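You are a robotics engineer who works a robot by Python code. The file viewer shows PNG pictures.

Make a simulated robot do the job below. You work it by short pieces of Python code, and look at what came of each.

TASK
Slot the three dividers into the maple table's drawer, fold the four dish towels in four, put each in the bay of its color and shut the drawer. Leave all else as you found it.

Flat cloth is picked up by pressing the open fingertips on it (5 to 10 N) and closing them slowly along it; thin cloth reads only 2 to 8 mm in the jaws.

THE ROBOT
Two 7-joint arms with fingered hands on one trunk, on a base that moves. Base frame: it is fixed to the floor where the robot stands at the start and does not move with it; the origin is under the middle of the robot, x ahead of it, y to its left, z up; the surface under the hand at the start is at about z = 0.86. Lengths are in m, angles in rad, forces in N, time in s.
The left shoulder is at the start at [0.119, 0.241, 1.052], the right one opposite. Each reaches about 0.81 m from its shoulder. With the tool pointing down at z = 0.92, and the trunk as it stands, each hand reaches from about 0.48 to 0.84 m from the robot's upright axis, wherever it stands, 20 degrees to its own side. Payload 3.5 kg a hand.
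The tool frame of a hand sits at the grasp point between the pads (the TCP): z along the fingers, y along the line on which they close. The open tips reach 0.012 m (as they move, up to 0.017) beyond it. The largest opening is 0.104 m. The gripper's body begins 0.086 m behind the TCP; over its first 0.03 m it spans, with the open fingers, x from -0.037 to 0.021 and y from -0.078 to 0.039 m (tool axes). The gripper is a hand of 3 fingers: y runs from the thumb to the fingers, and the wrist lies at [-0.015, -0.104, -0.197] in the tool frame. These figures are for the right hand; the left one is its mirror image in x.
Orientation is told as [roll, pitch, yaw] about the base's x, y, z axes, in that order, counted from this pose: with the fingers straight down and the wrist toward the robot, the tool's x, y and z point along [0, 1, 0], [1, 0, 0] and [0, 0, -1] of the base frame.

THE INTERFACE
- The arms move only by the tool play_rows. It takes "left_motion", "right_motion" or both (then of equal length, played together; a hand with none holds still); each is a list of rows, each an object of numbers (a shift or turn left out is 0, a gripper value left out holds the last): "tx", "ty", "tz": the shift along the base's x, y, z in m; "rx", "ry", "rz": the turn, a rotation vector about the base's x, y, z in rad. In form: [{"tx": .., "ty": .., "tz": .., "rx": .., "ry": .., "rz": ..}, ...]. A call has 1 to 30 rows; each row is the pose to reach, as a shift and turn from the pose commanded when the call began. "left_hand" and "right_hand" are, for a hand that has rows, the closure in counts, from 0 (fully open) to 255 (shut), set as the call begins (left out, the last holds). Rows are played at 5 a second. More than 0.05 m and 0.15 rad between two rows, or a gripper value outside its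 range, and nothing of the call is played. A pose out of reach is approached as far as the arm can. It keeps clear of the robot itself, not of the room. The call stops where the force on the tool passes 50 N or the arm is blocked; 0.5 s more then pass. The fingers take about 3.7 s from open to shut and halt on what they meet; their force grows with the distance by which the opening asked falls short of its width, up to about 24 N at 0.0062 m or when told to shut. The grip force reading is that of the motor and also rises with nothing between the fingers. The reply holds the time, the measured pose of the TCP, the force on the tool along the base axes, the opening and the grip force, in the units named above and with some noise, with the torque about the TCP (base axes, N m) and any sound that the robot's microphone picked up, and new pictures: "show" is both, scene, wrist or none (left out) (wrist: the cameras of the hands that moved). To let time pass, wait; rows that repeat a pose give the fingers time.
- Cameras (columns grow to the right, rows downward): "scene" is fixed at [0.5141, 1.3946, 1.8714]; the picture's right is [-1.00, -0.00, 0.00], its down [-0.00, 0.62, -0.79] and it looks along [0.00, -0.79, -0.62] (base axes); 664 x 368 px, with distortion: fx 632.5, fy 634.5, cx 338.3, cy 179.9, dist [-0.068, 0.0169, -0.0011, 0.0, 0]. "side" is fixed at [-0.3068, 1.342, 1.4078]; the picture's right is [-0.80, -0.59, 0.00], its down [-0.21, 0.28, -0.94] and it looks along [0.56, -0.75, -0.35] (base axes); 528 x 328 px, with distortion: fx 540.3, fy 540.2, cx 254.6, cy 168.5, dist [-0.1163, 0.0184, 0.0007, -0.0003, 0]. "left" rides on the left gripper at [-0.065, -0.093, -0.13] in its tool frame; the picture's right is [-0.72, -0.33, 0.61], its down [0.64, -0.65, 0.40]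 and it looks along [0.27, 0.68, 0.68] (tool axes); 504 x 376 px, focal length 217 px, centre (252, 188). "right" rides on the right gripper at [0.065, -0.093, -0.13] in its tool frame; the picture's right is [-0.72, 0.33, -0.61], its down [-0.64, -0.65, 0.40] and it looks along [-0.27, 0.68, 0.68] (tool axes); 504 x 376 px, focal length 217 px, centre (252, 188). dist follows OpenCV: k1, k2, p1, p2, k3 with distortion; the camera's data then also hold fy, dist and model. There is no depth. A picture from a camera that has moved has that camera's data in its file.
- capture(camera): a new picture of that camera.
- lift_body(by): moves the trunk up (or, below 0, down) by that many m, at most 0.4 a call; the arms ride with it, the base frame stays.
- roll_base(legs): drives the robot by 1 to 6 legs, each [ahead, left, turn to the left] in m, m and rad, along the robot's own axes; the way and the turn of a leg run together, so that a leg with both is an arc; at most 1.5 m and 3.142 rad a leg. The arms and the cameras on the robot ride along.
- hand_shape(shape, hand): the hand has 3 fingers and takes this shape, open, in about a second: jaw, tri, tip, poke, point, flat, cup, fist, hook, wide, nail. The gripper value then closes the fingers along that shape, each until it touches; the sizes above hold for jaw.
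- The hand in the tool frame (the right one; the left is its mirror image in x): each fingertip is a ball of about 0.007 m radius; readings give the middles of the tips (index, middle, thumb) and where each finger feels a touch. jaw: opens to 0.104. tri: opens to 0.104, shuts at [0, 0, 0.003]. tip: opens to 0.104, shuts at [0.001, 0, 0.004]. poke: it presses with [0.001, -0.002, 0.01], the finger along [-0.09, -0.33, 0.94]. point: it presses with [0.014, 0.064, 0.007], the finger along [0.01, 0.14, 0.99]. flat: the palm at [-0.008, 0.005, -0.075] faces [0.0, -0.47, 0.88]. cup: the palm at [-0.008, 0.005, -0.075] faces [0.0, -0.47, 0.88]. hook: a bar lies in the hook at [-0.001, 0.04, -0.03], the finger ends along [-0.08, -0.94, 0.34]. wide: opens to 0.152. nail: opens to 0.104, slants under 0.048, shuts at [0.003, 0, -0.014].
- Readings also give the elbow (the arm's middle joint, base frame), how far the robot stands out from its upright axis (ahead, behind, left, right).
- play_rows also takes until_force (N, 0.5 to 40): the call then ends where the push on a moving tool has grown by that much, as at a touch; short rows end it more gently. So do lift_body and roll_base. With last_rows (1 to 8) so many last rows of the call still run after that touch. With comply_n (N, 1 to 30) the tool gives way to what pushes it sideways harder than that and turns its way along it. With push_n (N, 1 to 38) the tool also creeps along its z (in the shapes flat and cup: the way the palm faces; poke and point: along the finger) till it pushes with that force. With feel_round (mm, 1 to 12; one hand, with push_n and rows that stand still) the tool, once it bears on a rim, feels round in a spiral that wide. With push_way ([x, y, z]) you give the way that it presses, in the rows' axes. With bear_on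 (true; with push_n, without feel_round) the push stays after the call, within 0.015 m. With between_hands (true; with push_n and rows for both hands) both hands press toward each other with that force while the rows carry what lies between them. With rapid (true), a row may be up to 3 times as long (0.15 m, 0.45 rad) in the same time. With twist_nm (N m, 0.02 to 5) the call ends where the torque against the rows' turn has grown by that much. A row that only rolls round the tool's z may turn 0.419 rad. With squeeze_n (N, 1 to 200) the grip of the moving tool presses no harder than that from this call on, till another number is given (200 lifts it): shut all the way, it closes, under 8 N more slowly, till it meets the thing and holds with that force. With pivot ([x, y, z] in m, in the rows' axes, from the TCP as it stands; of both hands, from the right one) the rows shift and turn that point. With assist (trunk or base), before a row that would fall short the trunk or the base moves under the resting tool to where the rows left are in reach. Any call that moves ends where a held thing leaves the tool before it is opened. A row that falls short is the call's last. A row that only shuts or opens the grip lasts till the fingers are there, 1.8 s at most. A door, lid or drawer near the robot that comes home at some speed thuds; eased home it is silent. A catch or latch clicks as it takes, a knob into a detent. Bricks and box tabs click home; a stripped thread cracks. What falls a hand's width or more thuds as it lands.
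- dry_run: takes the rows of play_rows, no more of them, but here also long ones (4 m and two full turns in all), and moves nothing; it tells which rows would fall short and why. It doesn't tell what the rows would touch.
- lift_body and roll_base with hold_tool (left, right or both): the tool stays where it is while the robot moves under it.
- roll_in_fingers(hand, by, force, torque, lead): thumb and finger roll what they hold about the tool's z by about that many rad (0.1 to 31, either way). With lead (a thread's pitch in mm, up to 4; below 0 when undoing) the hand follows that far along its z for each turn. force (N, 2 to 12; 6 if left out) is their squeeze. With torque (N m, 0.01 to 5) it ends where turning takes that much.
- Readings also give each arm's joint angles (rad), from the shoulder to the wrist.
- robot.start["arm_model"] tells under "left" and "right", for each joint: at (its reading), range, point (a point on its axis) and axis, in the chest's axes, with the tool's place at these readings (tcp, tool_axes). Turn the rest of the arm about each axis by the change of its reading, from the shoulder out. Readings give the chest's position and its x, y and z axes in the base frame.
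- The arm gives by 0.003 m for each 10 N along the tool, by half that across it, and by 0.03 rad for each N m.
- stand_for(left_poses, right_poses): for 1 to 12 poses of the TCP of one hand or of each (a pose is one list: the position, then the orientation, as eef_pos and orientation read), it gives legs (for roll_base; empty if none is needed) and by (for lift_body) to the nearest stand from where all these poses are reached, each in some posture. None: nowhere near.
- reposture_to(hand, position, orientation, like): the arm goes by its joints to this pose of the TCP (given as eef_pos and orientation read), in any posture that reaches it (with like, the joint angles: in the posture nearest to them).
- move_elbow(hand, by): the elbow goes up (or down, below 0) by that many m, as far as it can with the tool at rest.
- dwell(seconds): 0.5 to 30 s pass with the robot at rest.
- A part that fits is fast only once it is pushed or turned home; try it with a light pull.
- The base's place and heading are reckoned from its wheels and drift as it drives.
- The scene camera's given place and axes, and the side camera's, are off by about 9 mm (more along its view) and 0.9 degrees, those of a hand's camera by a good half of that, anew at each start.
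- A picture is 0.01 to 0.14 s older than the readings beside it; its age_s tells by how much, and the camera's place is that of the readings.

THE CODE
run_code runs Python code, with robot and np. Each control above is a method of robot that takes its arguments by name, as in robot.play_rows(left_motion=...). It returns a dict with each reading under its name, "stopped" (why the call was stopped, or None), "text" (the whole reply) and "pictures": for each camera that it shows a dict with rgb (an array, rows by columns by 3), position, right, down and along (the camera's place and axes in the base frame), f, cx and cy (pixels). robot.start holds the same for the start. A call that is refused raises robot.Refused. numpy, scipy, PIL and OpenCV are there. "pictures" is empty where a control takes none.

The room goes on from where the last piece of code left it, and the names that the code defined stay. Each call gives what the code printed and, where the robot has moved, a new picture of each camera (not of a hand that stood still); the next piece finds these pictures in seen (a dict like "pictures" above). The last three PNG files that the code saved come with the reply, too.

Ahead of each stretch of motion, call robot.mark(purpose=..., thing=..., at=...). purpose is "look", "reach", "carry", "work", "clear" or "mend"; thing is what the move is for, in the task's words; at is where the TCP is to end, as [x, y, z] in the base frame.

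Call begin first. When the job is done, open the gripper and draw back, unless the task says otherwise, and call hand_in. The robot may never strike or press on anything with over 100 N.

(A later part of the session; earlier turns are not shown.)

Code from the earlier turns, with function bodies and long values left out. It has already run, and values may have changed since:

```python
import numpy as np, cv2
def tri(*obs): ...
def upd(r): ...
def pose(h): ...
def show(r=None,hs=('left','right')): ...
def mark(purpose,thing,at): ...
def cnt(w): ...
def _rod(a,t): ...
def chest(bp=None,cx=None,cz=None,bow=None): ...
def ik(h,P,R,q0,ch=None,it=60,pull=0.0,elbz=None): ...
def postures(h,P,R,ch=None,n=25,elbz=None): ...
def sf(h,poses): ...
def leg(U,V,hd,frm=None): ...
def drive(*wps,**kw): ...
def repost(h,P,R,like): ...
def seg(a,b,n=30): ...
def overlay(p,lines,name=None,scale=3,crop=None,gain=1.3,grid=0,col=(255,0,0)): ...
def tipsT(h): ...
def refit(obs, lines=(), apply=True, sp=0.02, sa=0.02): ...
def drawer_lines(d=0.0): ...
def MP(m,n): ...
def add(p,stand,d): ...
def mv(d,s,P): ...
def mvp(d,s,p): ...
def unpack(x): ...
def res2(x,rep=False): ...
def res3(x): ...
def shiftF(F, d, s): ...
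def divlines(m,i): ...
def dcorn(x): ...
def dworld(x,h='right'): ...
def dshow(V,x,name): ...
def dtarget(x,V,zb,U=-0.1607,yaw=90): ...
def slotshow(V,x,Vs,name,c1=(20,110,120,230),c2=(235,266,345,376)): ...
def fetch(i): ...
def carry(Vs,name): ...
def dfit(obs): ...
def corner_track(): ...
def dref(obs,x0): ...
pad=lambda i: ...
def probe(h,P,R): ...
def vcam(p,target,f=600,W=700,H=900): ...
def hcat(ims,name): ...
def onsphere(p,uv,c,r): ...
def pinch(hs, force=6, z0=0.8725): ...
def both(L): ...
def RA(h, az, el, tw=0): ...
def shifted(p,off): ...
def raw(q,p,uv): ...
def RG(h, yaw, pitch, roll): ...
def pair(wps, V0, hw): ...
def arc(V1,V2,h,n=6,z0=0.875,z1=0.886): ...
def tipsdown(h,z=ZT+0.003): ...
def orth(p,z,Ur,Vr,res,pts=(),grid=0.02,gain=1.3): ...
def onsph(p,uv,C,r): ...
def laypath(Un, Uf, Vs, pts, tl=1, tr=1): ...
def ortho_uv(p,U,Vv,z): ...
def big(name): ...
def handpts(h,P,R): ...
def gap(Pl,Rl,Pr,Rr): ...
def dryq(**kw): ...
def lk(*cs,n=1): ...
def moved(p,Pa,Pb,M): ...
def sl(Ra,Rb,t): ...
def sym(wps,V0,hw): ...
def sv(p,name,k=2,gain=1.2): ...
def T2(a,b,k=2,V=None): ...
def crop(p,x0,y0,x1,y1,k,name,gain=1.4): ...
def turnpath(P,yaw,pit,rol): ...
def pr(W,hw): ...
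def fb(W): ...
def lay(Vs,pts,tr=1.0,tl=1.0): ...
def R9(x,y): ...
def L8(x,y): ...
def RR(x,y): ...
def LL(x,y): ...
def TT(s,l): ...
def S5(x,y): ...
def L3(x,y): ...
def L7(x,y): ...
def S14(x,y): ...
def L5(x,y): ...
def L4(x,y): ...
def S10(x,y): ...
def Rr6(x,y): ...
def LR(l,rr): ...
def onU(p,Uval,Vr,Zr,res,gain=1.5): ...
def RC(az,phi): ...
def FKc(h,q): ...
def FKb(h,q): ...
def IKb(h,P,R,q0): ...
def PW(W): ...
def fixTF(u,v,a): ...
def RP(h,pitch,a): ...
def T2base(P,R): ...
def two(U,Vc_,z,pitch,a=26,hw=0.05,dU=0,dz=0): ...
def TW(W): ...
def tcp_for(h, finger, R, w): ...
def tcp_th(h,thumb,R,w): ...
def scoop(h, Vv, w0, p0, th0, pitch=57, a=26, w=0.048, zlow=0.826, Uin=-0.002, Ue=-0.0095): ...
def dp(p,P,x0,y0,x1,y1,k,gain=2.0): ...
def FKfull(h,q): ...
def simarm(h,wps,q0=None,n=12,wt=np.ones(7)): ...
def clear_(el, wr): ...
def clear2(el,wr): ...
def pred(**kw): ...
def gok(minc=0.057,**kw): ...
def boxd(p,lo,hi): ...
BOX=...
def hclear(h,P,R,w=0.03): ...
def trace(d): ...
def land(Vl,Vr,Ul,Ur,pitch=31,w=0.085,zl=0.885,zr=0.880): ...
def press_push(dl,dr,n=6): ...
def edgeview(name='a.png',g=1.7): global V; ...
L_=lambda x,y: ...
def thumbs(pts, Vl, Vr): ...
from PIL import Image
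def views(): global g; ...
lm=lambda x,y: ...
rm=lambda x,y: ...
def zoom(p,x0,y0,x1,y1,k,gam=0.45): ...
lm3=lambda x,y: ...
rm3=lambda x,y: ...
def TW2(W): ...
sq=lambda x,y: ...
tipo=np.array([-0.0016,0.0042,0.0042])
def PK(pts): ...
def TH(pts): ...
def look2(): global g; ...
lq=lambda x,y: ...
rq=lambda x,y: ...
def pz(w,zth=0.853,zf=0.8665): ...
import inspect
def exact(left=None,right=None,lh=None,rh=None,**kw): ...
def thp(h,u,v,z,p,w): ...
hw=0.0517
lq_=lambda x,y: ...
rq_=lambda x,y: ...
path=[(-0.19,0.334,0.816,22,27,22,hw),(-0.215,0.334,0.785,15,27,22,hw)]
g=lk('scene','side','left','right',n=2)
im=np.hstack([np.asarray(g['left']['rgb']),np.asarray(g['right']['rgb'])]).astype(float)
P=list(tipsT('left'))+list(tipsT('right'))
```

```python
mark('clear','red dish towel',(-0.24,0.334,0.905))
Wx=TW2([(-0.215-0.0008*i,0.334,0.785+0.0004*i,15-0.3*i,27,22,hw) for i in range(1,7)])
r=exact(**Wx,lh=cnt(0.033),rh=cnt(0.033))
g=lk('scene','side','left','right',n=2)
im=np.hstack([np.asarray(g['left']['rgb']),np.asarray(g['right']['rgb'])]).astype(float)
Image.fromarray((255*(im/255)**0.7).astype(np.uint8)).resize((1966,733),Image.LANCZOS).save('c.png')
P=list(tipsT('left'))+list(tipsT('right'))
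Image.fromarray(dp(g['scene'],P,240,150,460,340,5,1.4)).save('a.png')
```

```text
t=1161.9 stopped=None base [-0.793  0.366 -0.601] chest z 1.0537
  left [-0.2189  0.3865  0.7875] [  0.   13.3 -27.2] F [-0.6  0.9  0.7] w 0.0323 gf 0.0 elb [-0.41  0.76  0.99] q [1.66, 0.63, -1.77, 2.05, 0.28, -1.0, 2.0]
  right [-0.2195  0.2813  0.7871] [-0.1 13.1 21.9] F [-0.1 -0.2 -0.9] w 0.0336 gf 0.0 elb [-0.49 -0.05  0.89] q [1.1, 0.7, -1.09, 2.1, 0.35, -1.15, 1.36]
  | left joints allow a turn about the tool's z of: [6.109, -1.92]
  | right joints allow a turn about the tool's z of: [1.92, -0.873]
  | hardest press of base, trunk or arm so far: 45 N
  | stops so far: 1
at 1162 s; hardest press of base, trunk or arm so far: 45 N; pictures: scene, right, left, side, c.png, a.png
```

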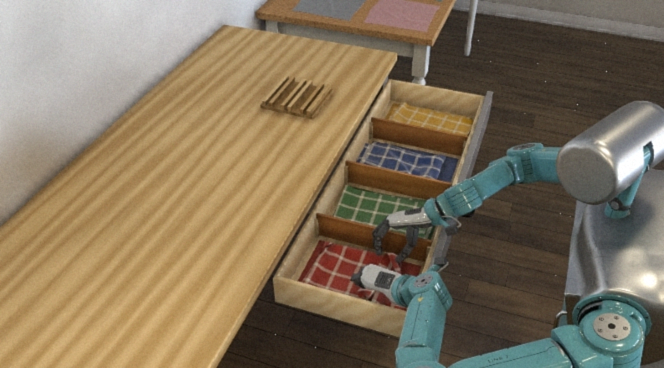

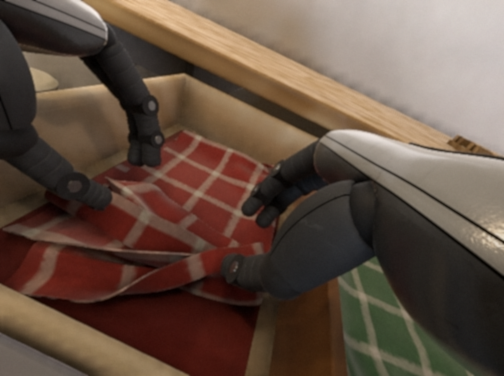

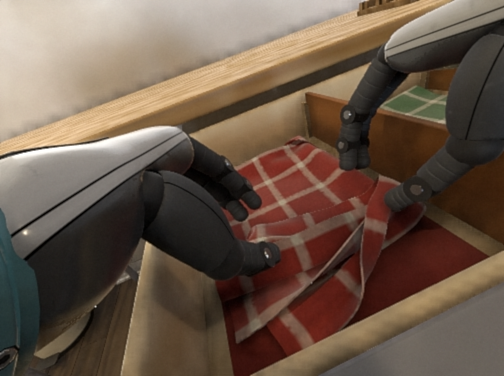

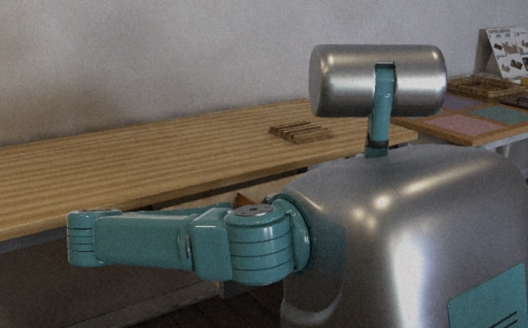

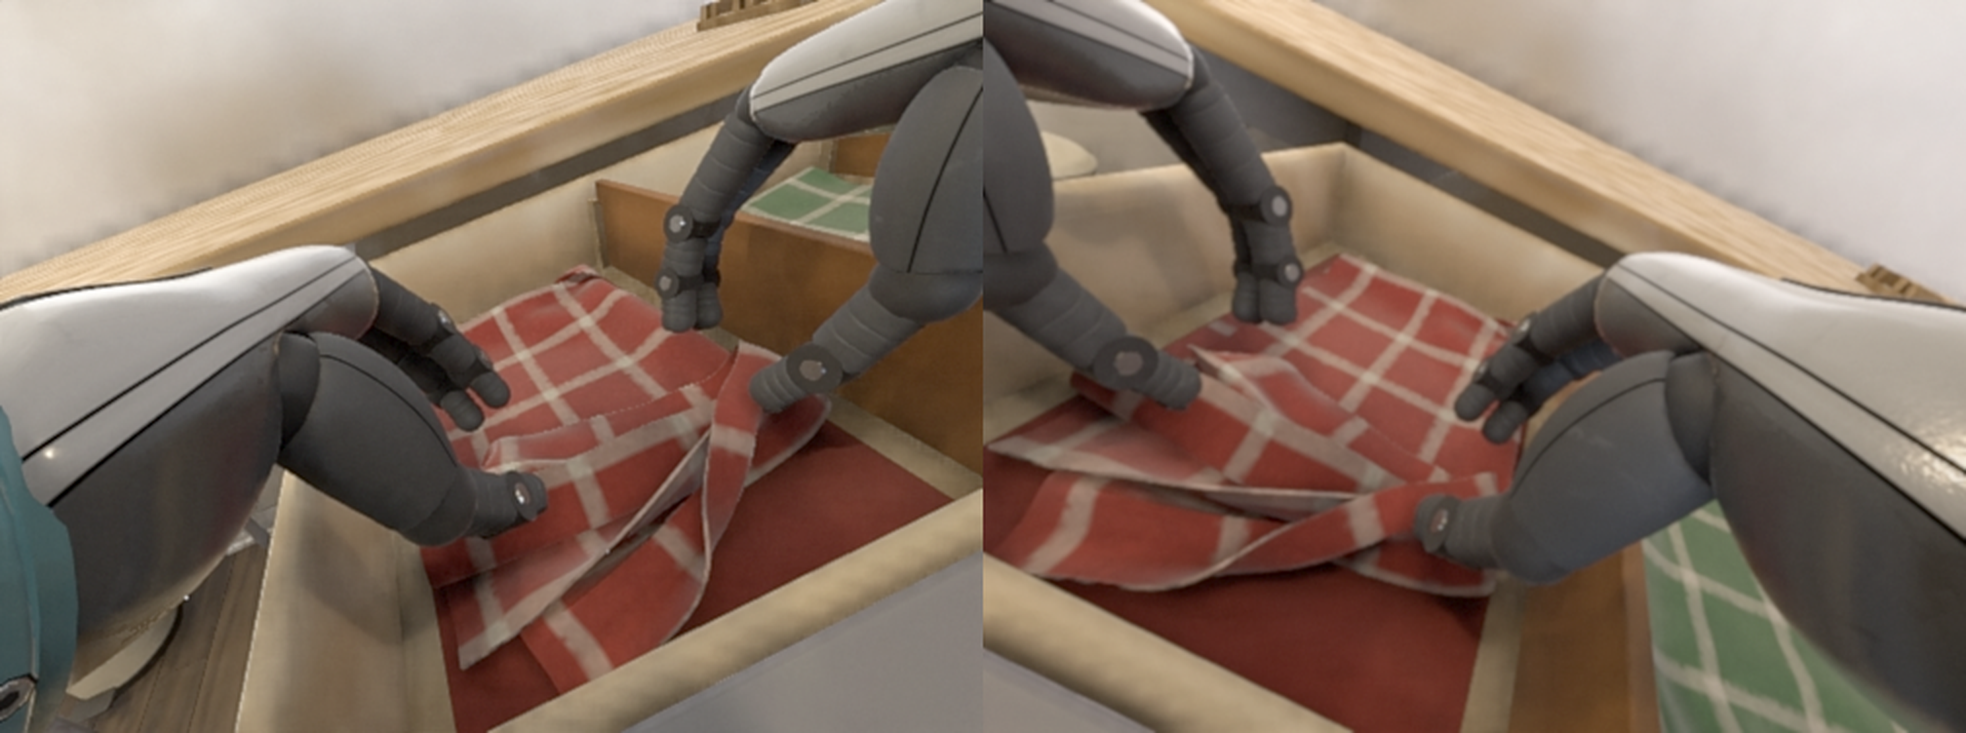

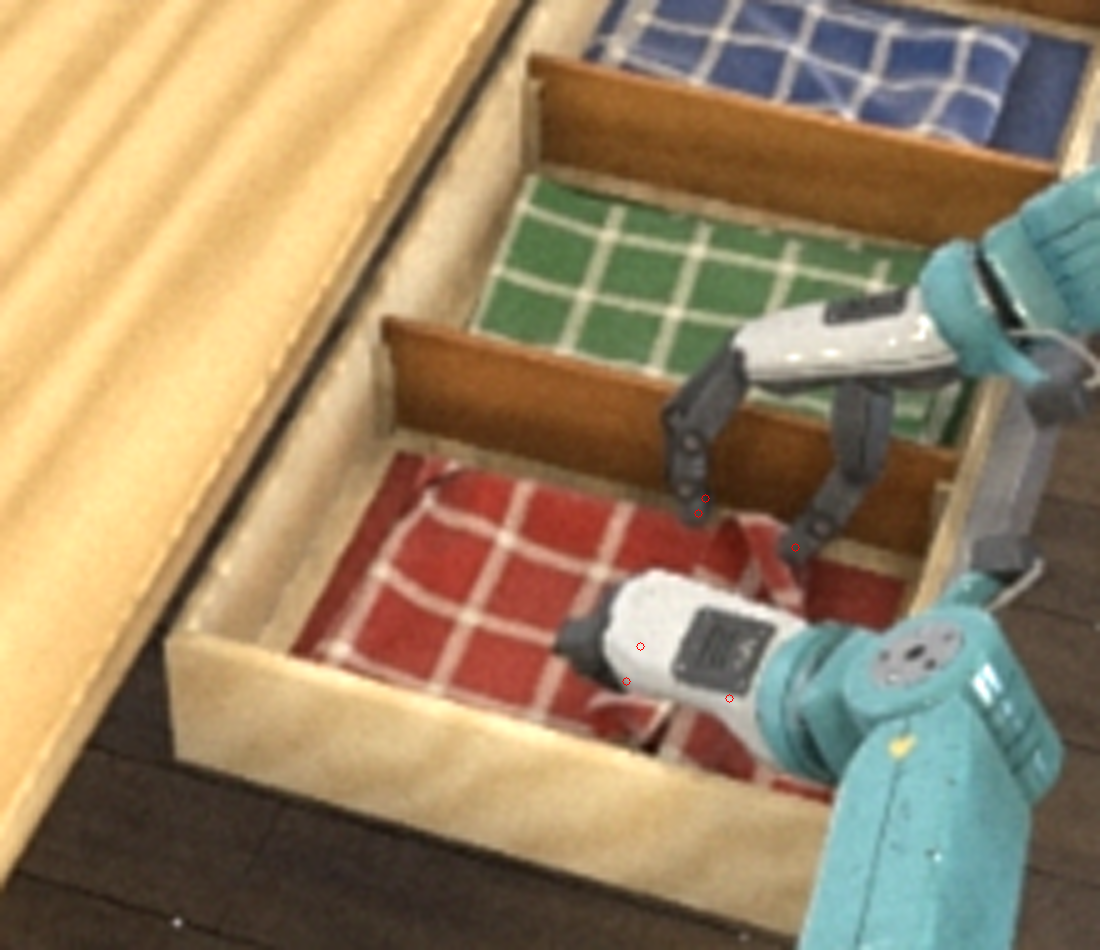

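```python
g=lk('scene','left','right',n=4)
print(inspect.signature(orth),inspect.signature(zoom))
A=orth(g['left'],0.752,(-0.32,-0.10),(0.22,0.47),0.00028,gain=1.9);B=orth(g['right'],0.752,(-0.32,-0.10),(0.22,0.47),0.00028,gain=1.9)
hcat([A,B],'a.png')
hcat([crop(g['left'],205,150,445,370,4.0,None,1.9),crop(g['right'],0,130,285,330,3.6,None,1.9)],'b.png')
```

```text
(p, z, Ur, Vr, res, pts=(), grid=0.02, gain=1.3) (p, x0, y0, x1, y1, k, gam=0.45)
at 1162 s; hardest press of base, trunk or arm so far: 45 N; pictures: a.png, b.png
```

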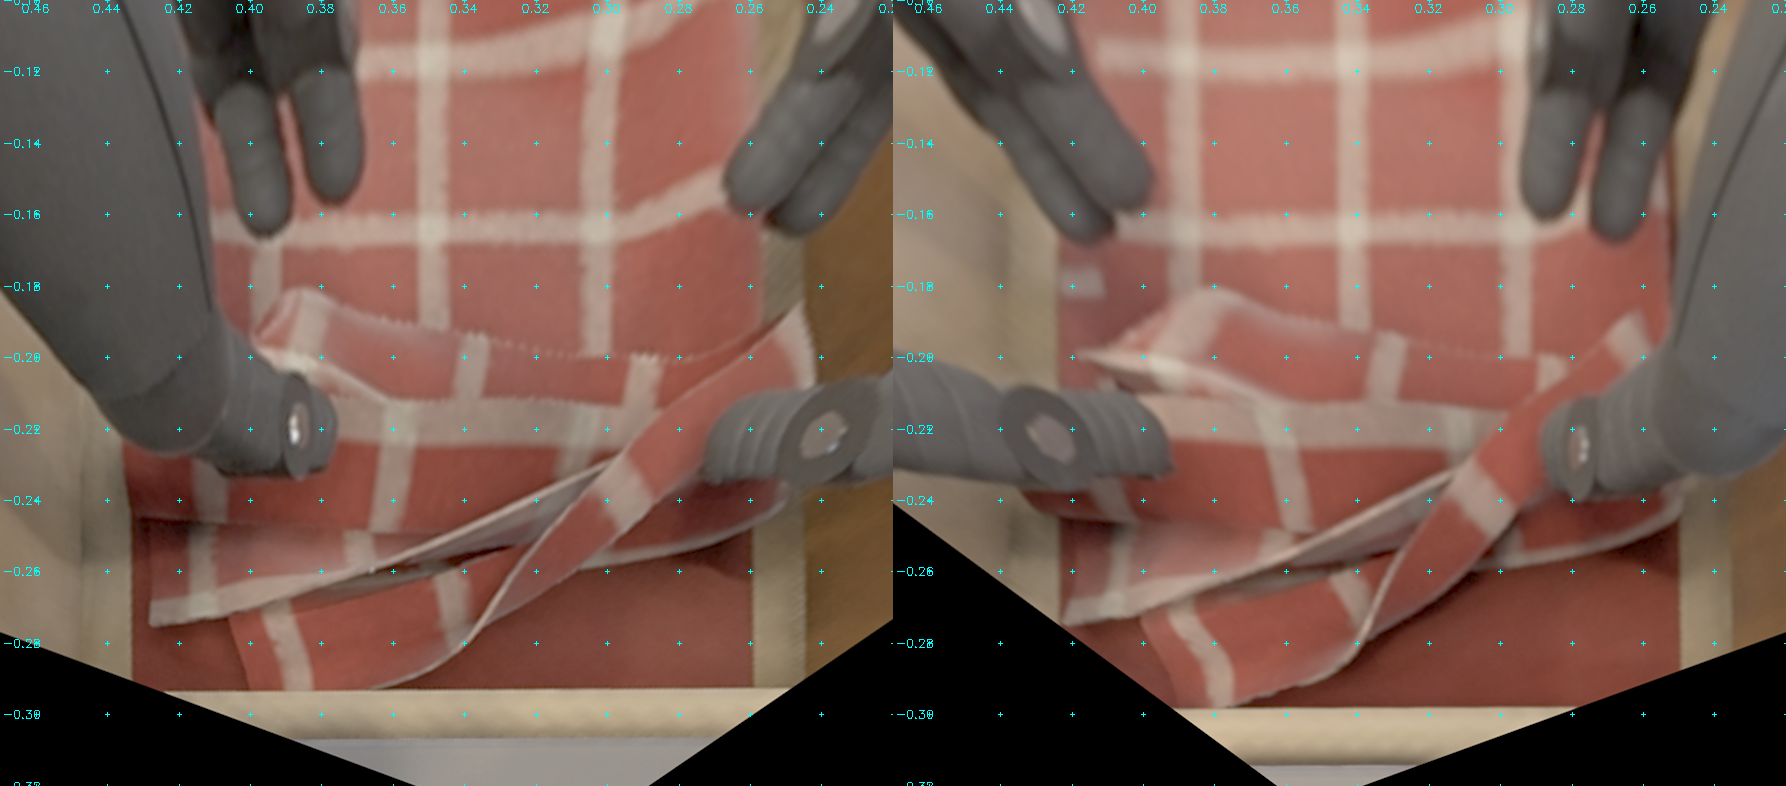

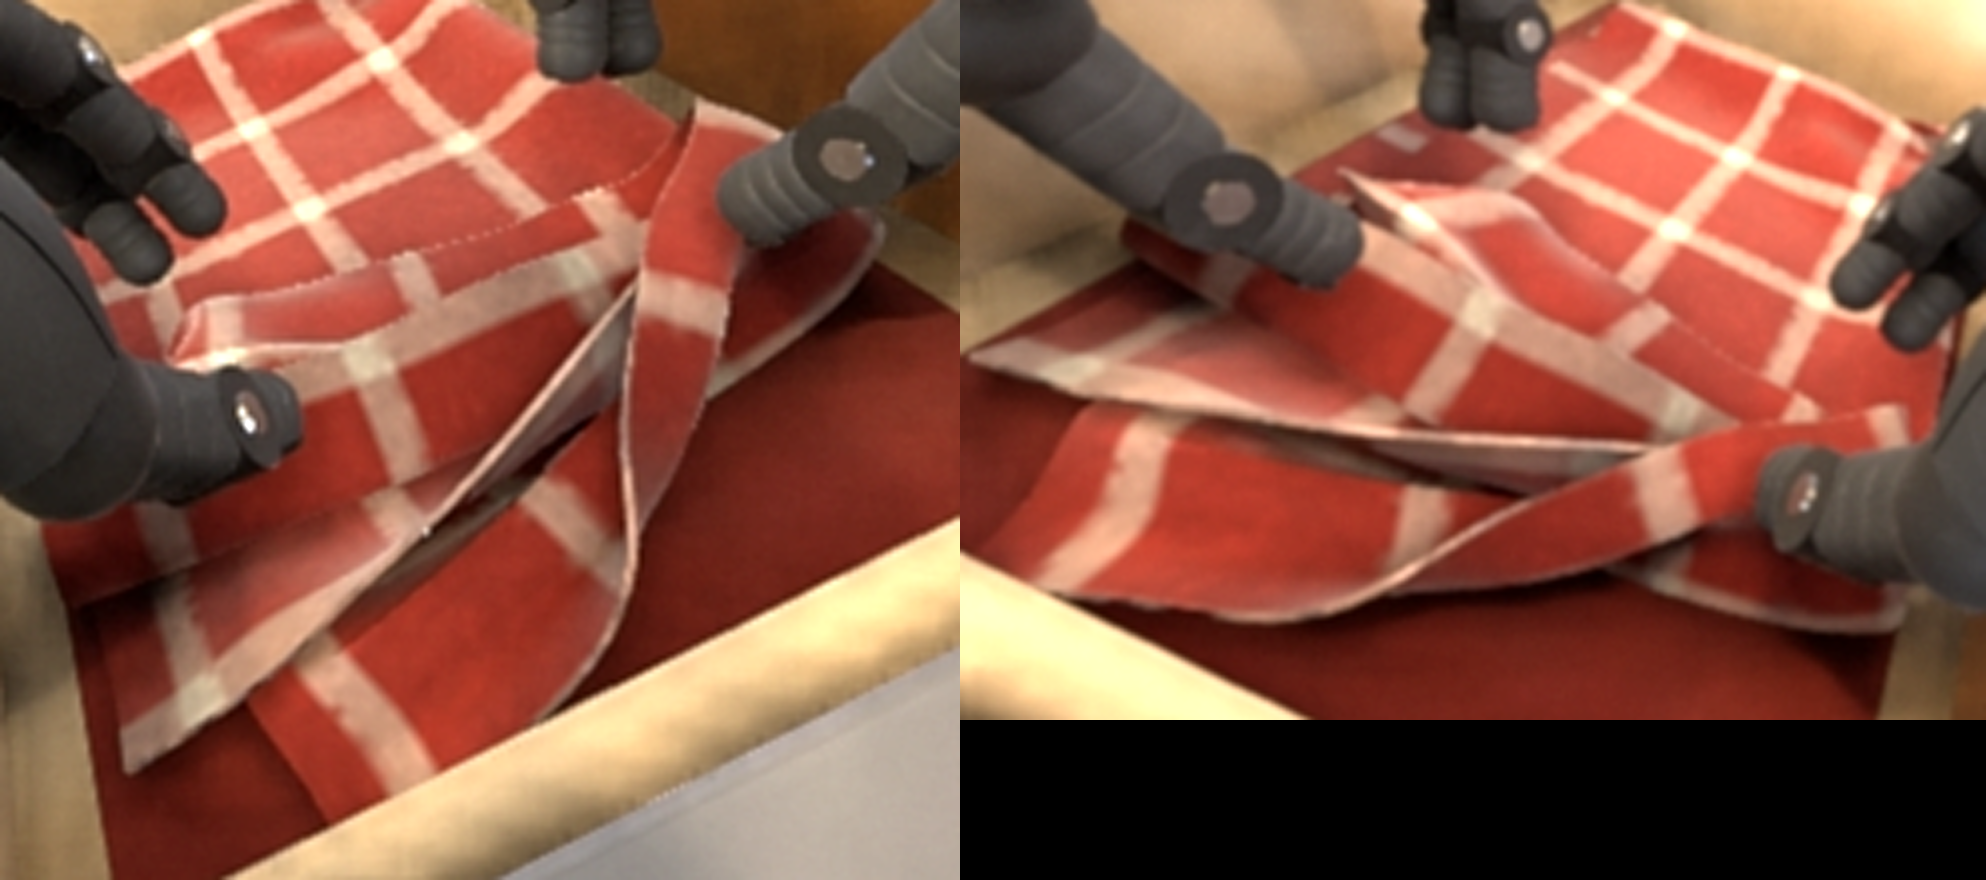

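```python
Lc,Rc_=g['left'],g['right']
l_=lambda x,y:(205+x/4-0.5,150+y/4-0.5);r_=lambda x,y:((x-960)/3.6-0.5,130+y/3.6-0.5)
for nm,a,b in [('top hem mid',(405,255),(1655,310)),('top hem right',(595,195),(1797,397)),('top hem left',(222,300),(1510,200)),('inner cross mid',(365,355),(1478,312)),('inner cross right',(575,265),(1680,420)),('bottom stripe hem',(640,285),(1655,455)),('bottom stripe fold',(722,315),(1680,530)),('base mid',(310,210),(1672,232)),('base right',(462,143),(1815,298)),('inner corner L',(128,770),(972,357)),('fold mid',(405,478),(1422,418)),('bottom hem mid',(625,590),(1410,578)),('right corner top',(700,100),(1895,407))]:
    print(nm,tri((Lc,l_(*a)),(Rc_,r_(*b))))
print(np.round(tipsT('left'),4),np.round(tipsT('right'),4))
```

```text
top hem mid (array([-0.1874,  0.3334,  0.7443]), [0.5, 0.5])
top hem right (array([-0.201 ,  0.2886,  0.7521]), [0.3, 0.4])
top hem left (array([-0.1834,  0.3814,  0.7526]), [0.2, 0.2])
inner cross mid (array([-0.226 ,  0.3599,  0.7613]), [0.9, 0.9])
inner cross right (array([-0.2254,  0.3101,  0.7586]), [1.6, 1.7])
bottom stripe hem (array([-0.2437,  0.3093,  0.7689]), [0.9, 1.0])
bottom stripe fold (array([-0.2516,  0.2984,  0.7621]), [0.4, 0.4])
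base mid (array([-0.1504,  0.3459,  0.7394]), [0.5, 0.5])
base right (array([-0.1511,  0.2963,  0.7409]), [0.2, 0.2])
inner corner L (array([-0.2705,  0.43  ,  0.7427]), [0.4, 0.3])
fold mid (array([-0.2392,  0.3618,  0.7369]), [0.7, 0.7])
bottom hem mid (array([-0.2741,  0.339 ,  0.7409]), [5.2, 5.7])
right corner top (array([-0.2105,  0.2682,  0.7751]), [0.6, 0.6])
[[-0.1961  0.3791  0.7924]
 [-0.1946  0.3944  0.7846]
 [-0.2404  0.3847  0.7802]] [[-0.1965  0.2887  0.7911]
 [-0.1951  0.2724  0.7851]
 [-0.2433  0.2826  0.7783]]
at 1162 s; hardest press of base, trunk or arm so far: 45 N; pictures: none, as the robot has not moved
```

```python
print(tipo)
def PK2(pts,Vl_,Vr_,al=20,ar=20):
    o=dict(left=[],right=[])
    for u,z,p in pts:
        for h,v,a,sx in (('left',Vl_,al,-1),('right',Vr_,ar,1)):
            Rm=RP(h,p,a);o[h].append((np.array([u,v,z])-Rm@np.array([0.001*sx,-0.002,0.01]),Rm))
    return o
for p0,p1,al,ar in ((5,0,24,20),(0,-5,24,20),(0,-10,24,20),(8,4,24,20)):
    pts=[(-0.168,0.785,p0),(-0.168,0.75,p0),(-0.19,0.75,p0),(-0.21,0.755,(p0*2+p1)/3),(-0.235,0.762,(p0+p1*2)/3),(-0.26,0.767,p1),(-0.275,0.772,p1),(-0.275,0.80,p1),(-0.26,0.86,p0)]
    W=PK2(pts,0.383,0.285,al,ar)
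    print(p0,p1,dryq(**W),pred(**W))
    for h in W: print('  ',h,[float(hclear(h,P,R,0.0)[0]) for P,R in W[h]])
```

```text
[-0.0016  0.0042  0.0042]
5 0 every row is in reach {'left': (np.float64(0.098), [-0.41, 0.76, 1.06], [1.92, 0.64, -1.7, 2.2, 0.76, -1.16, 1.91]), 'right': (np.float64(0.092), [-0.45, -0.05, 0.93], [1.32, 0.68, -1.0, 2.24, 0.71, -1.49, 1.38])}
   left [0.031, 0.012, 0.012, 0.013, 0.014, -0.001, -0.006, 0.009, 0.059]
   right [0.019, -0.0, -0.0, 0.002, 0.006, -0.0, -0.004, 0.01, 0.06]
0 -5 every row is in reach {'left': (np.float64(0.108), [-0.41, 0.76, 1.07], [1.96, 0.63, -1.71, 2.14, 0.9, -1.12, 1.86]), 'right': (np.float64(0.098), [-0.45, -0.05, 0.94], [1.36, 0.67, -1.0, 2.18, 0.82, -1.51, 1.36])}
   left [0.029, 0.012, 0.012, 0.012, 0.013, 0.006, -0.001, 0.014, 0.061]
   right [0.019, -0.001, -0.001, 0.0, 0.004, 0.007, -0.0, 0.015, 0.061]
0 -10 every row is in reach {'left': (np.float64(0.108), [-0.41, 0.76, 1.08], [1.98, 0.63, -1.72, 2.14, 0.9, -1.11, 1.87]), 'right': (np.float64(0.098), [-0.45, -0.05, 0.94], [1.36, 0.67, -1.0, 2.18, 0.82, -1.51, 1.37])}
   left [0.029, 0.012, 0.012, 0.012, 0.013, 0.012, 0.003, 0.017, 0.061]
   right [0.019, -0.001, -0.001, -0.0, 0.002, 0.004, 0.004, 0.018, 0.061]
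8 4 every row is in reach {'left': (np.float64(0.091), [-0.41, 0.76, 1.05], [1.89, 0.64, -1.69, 2.23, 0.67, -1.2, 1.93]), 'right': (np.float64(0.088), [-0.46, -0.05, 0.93], [1.29, 0.69, -1.0, 2.28, 0.64, -1.48, 1.38])}
   left [0.032, 0.01, 0.01, 0.013, 0.009, -0.007, -0.01, 0.005, 0.058]
   right [0.019, 0.001, 0.001, 0.003, 0.008, -0.006, -0.008, 0.007, 0.058]
at 1162 s; hardest press of base, trunk or arm so far: 45 N; pictures: scene, side
```

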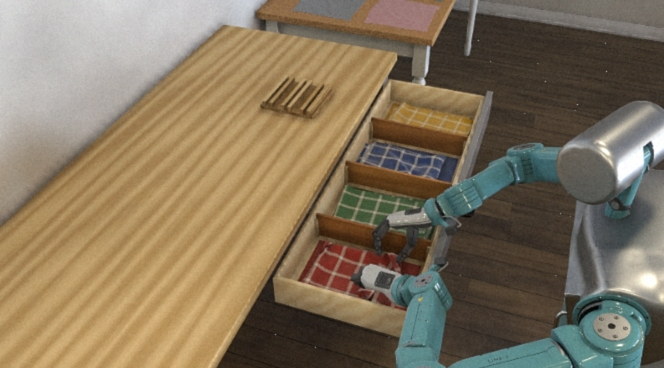

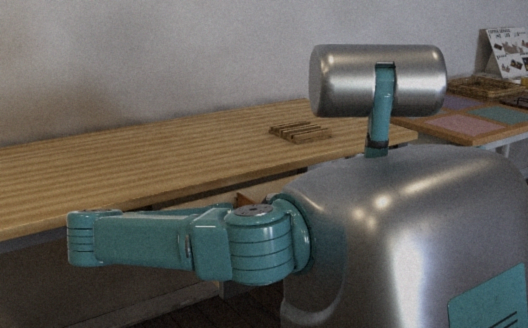

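```python
def PK2(pts,Vl_,Vr_,al=20,ar=20):
    o=dict(left=[],right=[])
    for u,z,p in pts:
        for h,v,a,sx in (('left',Vl_,al,1),('right',Vr_,ar,-1)):
            Rm=RP(h,p,a);o[h].append((np.array([u,v,z])-Rm@(tipo*np.array([sx,1,1])),Rm))
    return o
for p0,p1,al,ar,vl,vr in ((2,-8,25,14,0.385,0.289),(2,-8,24,12,0.387,0.287),(2,-4,25,14,0.385,0.289)):
    pts=[(-0.168,0.79,p0),(-0.168,0.7525,p0),(-0.19,0.7525,p0),(-0.21,0.758,(p0*2+p1)/3),(-0.232,0.768,(p0+p1*2)/3),(-0.252,0.776,p1),(-0.267,0.785,p1),(-0.27,0.81,p1),(-0.255,0.865,p0)]
    W=PK2(pts,vl,vr,al,ar)
    print(p0,p1,dryq(**W),pred(**W))
    for h in W: print('  ',h,[float(hclear(h,P,R,0.0)[0]) for P,R in W[h]])
```

```text
2 -8 every row is in reach {'left': (np.float64(0.099), [-0.41, 0.76, 1.07], [1.95, 0.64, -1.72, 2.17, 0.83, -1.11, 1.9]), 'right': (np.float64(0.098), [-0.43, -0.03, 0.94], [1.39, 0.59, -1.04, 2.18, 0.75, -1.63, 1.36])}
   left [0.028, 0.01, 0.01, 0.011, 0.012, 0.013, 0.007, 0.018, 0.059]
   right [0.026, 0.011, 0.011, 0.011, 0.015, 0.015, 0.008, 0.019, 0.06]
2 -8 every row is in reach {'left': (np.float64(0.101), [-0.41, 0.76, 1.07], [1.96, 0.64, -1.72, 2.17, 0.84, -1.13, 1.89]), 'right': (np.float64(0.1), [-0.43, -0.02, 0.95], [1.4, 0.58, -1.04, 2.18, 0.74, -1.66, 1.34])}
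   left [0.028, 0.01, 0.01, 0.01, 0.011, 0.013, 0.007, 0.018, 0.059]
   right [0.025, 0.011, 0.011, 0.012, 0.016, 0.015, 0.008, 0.019, 0.06]
2 -4 every row is in reach {'left': (np.float64(0.099), [-0.41, 0.76, 1.07], [1.94, 0.64, -1.71, 2.17, 0.83, -1.12, 1.89]), 'right': (np.float64(0.098), [-0.43, -0.03, 0.94], [1.39, 0.59, -1.03, 2.18, 0.74, -1.63, 1.35])}
   left [0.028, 0.01, 0.01, 0.011, 0.013, 0.007, 0.004, 0.016, 0.059]
   right [0.026, 0.011, 0.011, 0.012, 0.016, 0.01, 0.004, 0.017, 0.06]
at 1162 s; hardest press of base, trunk or arm so far: 45 N; pictures: scene, side
```

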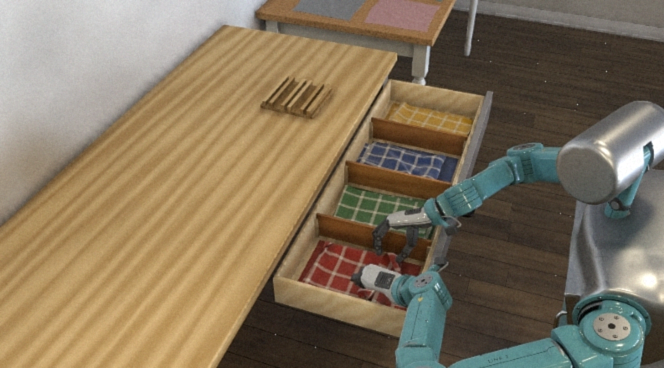

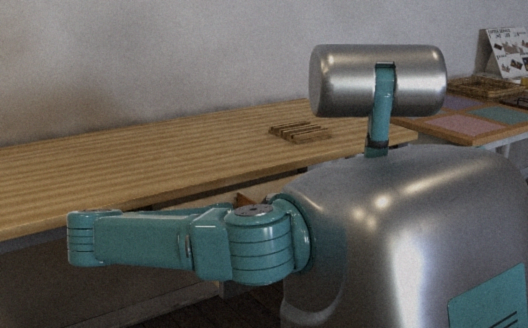

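```python
mark('mend','red dish towel',(-0.168,0.337,0.795))
W=PK2([(-0.218,0.803,9),(-0.195,0.806,5),(-0.168,0.795,2)],0.385,0.289,25,14)
r=gok(**W,step=0.014)
try:
    r=robot.hand_shape(shape='poke',hand='both');upd(r)
except robot.Refused as e:
    print(e)
    for h in ('left','right'): r=robot.hand_shape(shape='poke',hand=h);upd(r)
show();print(np.round(tipsT('left'),4),np.round(tipsT('right'),4))
def bayv(z=0.746):
    global g
    g=lk('scene','left','right',n=3)
    hcat([orth(g['left'],z,(-0.32,-0.10),(0.22,0.47),0.00028,gain=1.9),orth(g['right'],z,(-0.32,-0.10),(0.22,0.47),0.00028,gain=1.9)],'a.png')
    im=np.hstack([np.asarray(g['left']['rgb']),np.asarray(g['right']['rgb'])]).astype(float)
    Image.fromarray((255*(im/255)**0.65).astype(np.uint8)).resize((1966,733),Image.LANCZOS).save('c.png')
bayv()
```

```text
pred {'left': (np.float64(0.108), [-0.4, 0.73, 1.03], [1.8, 0.54, -1.77, 1.77, 0.78, -0.86, 1.73]), 'right': (np.float64(0.114), [-0.43, -0.0, 0.92], [1.32, 0.51, -1.08, 1.79, 0.64, -1.33, 1.16])}
t=1163.9 stopped=None base [-0.793  0.366 -0.601] chest z 1.0536
  left [-0.1727  0.3877  0.7981] [ -0.1   2.2 -24.6] F [-0.4  1.6  0.8] w 0.0319 gf 0.1 elb [-0.39  0.73  1.03] q [1.8, 0.54, -1.77, 1.77, 0.77, -0.87, 1.73]
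  right [-0.1727  0.2874  0.7991] [ 0.1  2.1 14.2] F [-0.   0.6 -0.4] w 0.0336 gf 0.1 elb [-0.43 -0.01  0.92] q [1.32, 0.52, -1.09, 1.79, 0.65, -1.32, 1.17]
  | left joints allow a turn about the tool's z of: [2.269, -2.094]
  | right joints allow a turn about the tool's z of: [2.094, -2.269]
  | hardest press of base, trunk or arm so far: 45 N
  | stops so far: 1
no such shape or hand
t=1167.1 stopped=None base [-0.793  0.366 -0.601] chest z 1.0536
  left [-0.1729  0.3879  0.798 ] [ -0.1   2.2 -24.6] F [-0.6  1.7  0.7] w 0.0 gf 0.1 elb [-0.39  0.73  1.03] q [1.8, 0.54, -1.77, 1.77, 0.77, -0.87, 1.73]
  right [-0.1728  0.2873  0.799 ] [ 0.1  2.2 14.2] F [-0.1  0.5 -0.4] w 0.0 gf 0.1 elb [-0.43 -0.01  0.92] q [1.32, 0.52, -1.09, 1.8, 0.64, -1.32, 1.17]
  | hardest press of base, trunk or arm so far: 45 N
  | stops so far: 1
[[-0.1589  0.3857  0.7929]
 [-0.1777  0.4155  0.8371]
 [-0.1351  0.3679  0.8421]] [[-0.1703  0.2904  0.7957]
 [-0.1768  0.268   0.8376]
 [-0.1724  0.2913  0.8376]]
at 1167 s; hardest press of base, trunk or arm so far: 45 N; pictures: scene, right, left, side, a.png, c.png
```

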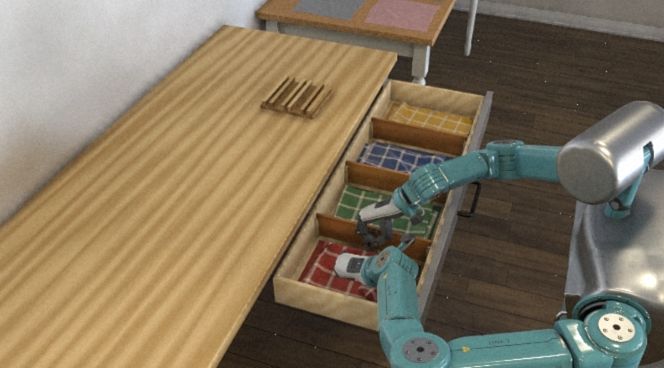

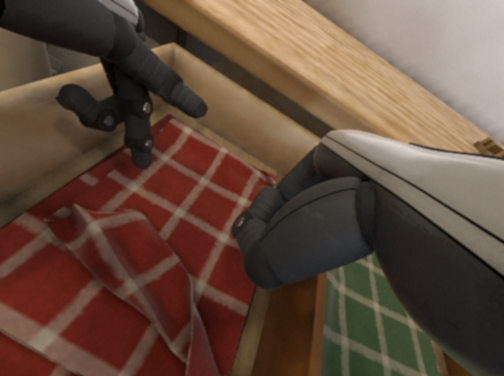

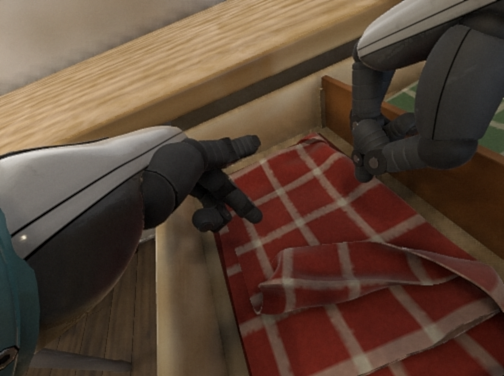

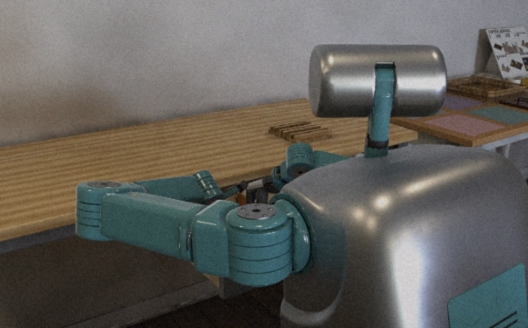

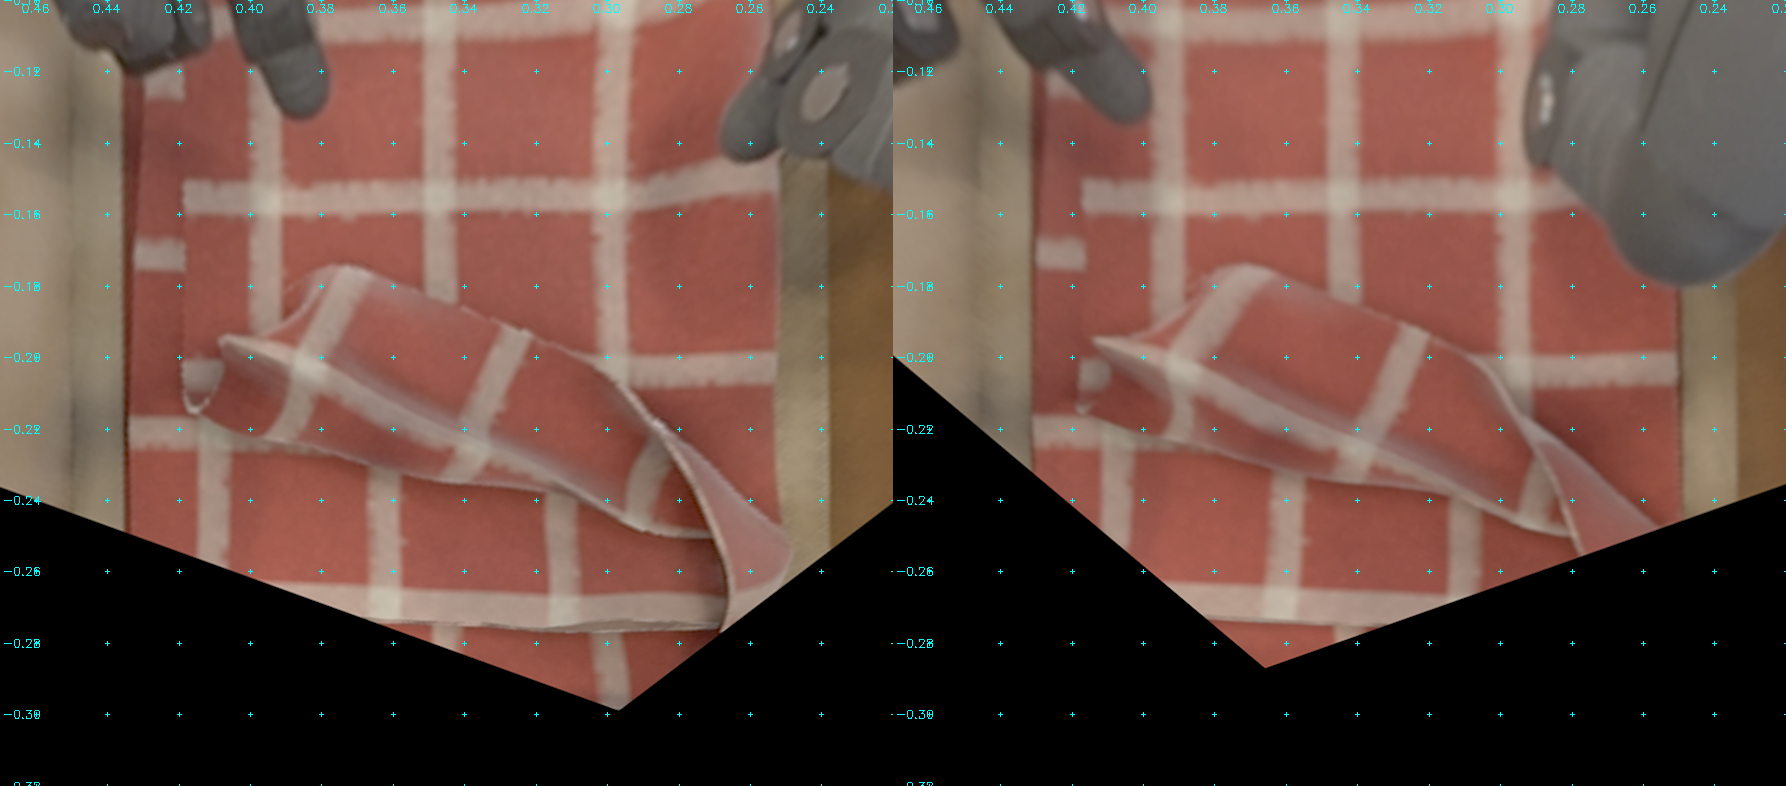

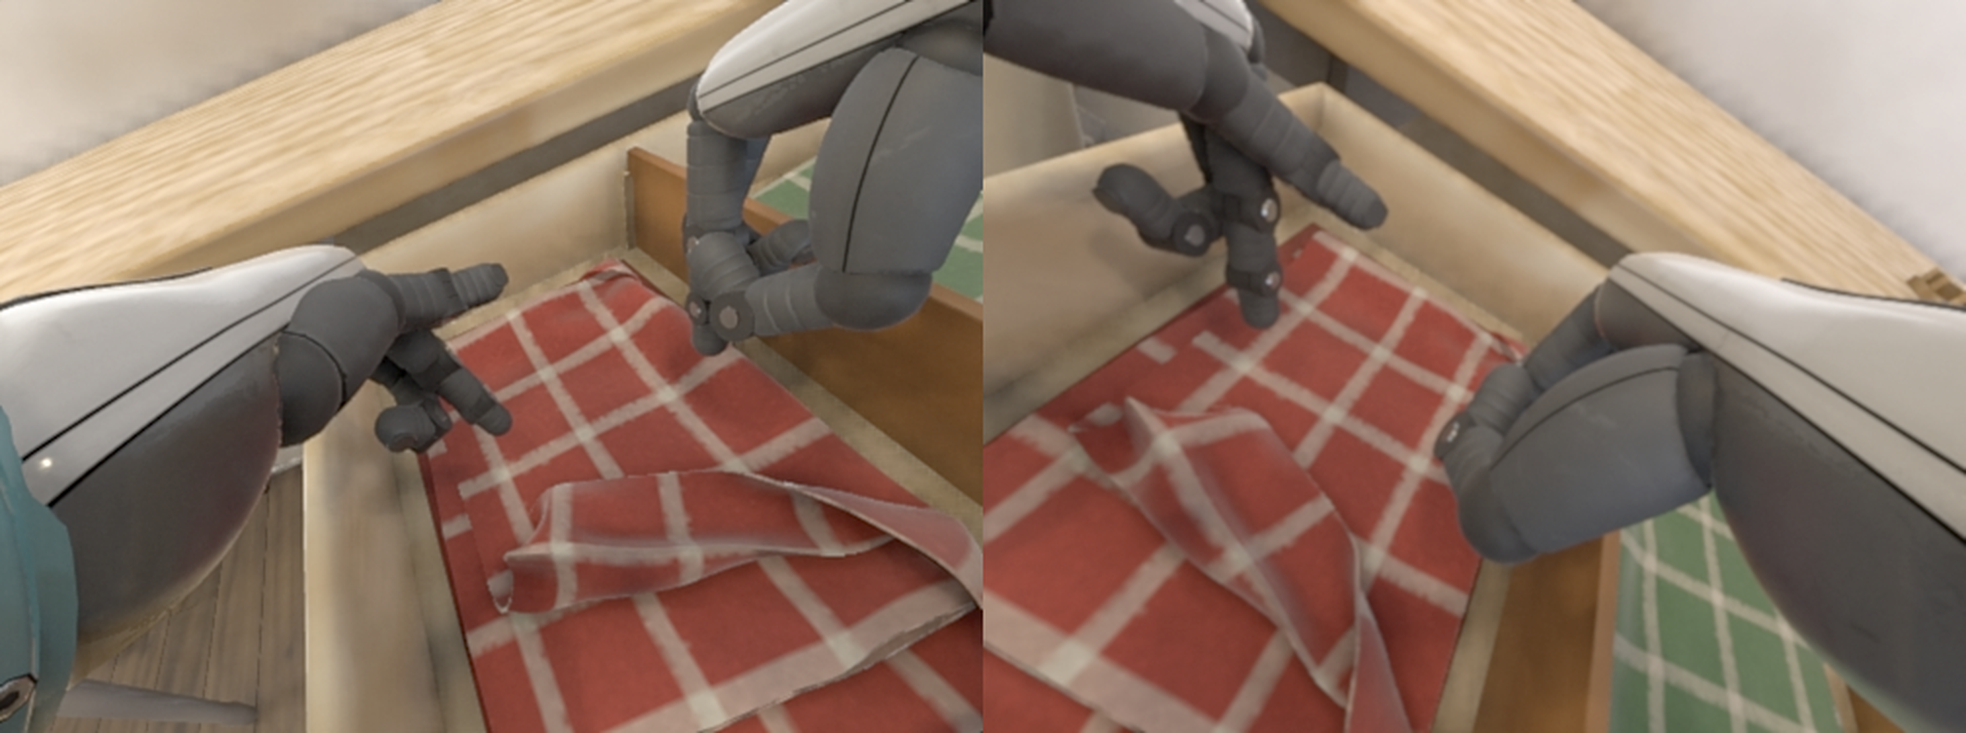

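```python
off={h:pose(h)[1].T@(tipsT(h)[0]-pose(h)[0]) for h in ('left','right')};print(off)
def PK3(ptsl,ptsr,al=25,ar=14):
    o={}
    for h,pts,a in (('left',ptsl,al),('right',ptsr,ar)):
        if pts: o[h]=[(np.array([u,v,z])-RP(h,p,a)@off[h],RP(h,p,a)) for u,v,z,p in pts]
    return o
pl_=[(-0.157,0.380,0.77,2),(-0.158,0.376,0.7515,2),(-0.175,0.376,0.7505,2),(-0.192,0.378,0.754,1),(-0.208,0.380,0.762,-1)]
pr_=[(-0.172,0.293,0.77,2),(-0.178,0.295,0.7525,2),(-0.195,0.297,0.752,2),(-0.210,0.299,0.756,1),(-0.225,0.300,0.763,-1)]
W=PK3(pl_,pr_)
for h in W: print('  ',h,[float(hclear(h,P,R,0.0)[0]) for P,R in W[h]])
mark('mend','red dish towel',(-0.265,0.34,0.785))
r=gok(**W,step=0.007)
print(np.round(tipsT('left'),4),np.round(tipsT('right'),4))
bayv()
```

```text
{'left': array([0.0004, 0.0138, 0.006 ]), 'right': array([0.0022, 0.0024, 0.0041])}
   left [0.021, 0.015, 0.015, 0.017, 0.018]
   right [0.021, 0.016, 0.018, 0.02, 0.022]
pred {'left': (np.float64(0.099), [-0.4, 0.74, 1.01], [1.73, 0.56, -1.78, 1.91, 0.68, -0.94, 1.84]), 'right': (np.float64(0.098), [-0.45, -0.01, 0.9], [1.23, 0.54, -1.13, 1.95, 0.59, -1.39, 1.28])}
t=1170.7 stopped=None base [-0.793  0.366 -0.601] chest z 1.0533
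  left [-0.2214  0.3824  0.7672] [  0.1  -1.1 -25.1] F [-0.1  1.3  0.9] w 0.0 gf 0.1 elb [-0.4   0.74  1.01] q [1.74, 0.56, -1.79, 1.91, 0.68, -0.93, 1.86]
  right [-0.2269  0.2968  0.7661] [ 0.  -0.9 14. ] F [ 0.4  0.1 -0.8] w 0.0 gf 0.0 elb [-0.45 -0.01  0.9 ] q [1.23, 0.55, -1.13, 1.95, 0.58, -1.39, 1.28]
  | left joints allow a turn about the tool's z of: [6.283, -2.269]
  | right joints allow a turn about the tool's z of: [2.094, -3.665]
  | hardest press of base, trunk or arm so far: 45 N
  | stops so far: 1
[[-0.2094  0.3799  0.7619]
 [-0.2241  0.4103  0.8063]
 [-0.1811  0.3629  0.8093]] [[-0.2271  0.3001  0.7634]
 [-0.2289  0.2763  0.8087]
 [-0.2294  0.2926  0.8082]]
at 1171 s; hardest press of base, trunk or arm so far: 45 N; pictures: scene, right, left, side, a.png, c.png
```

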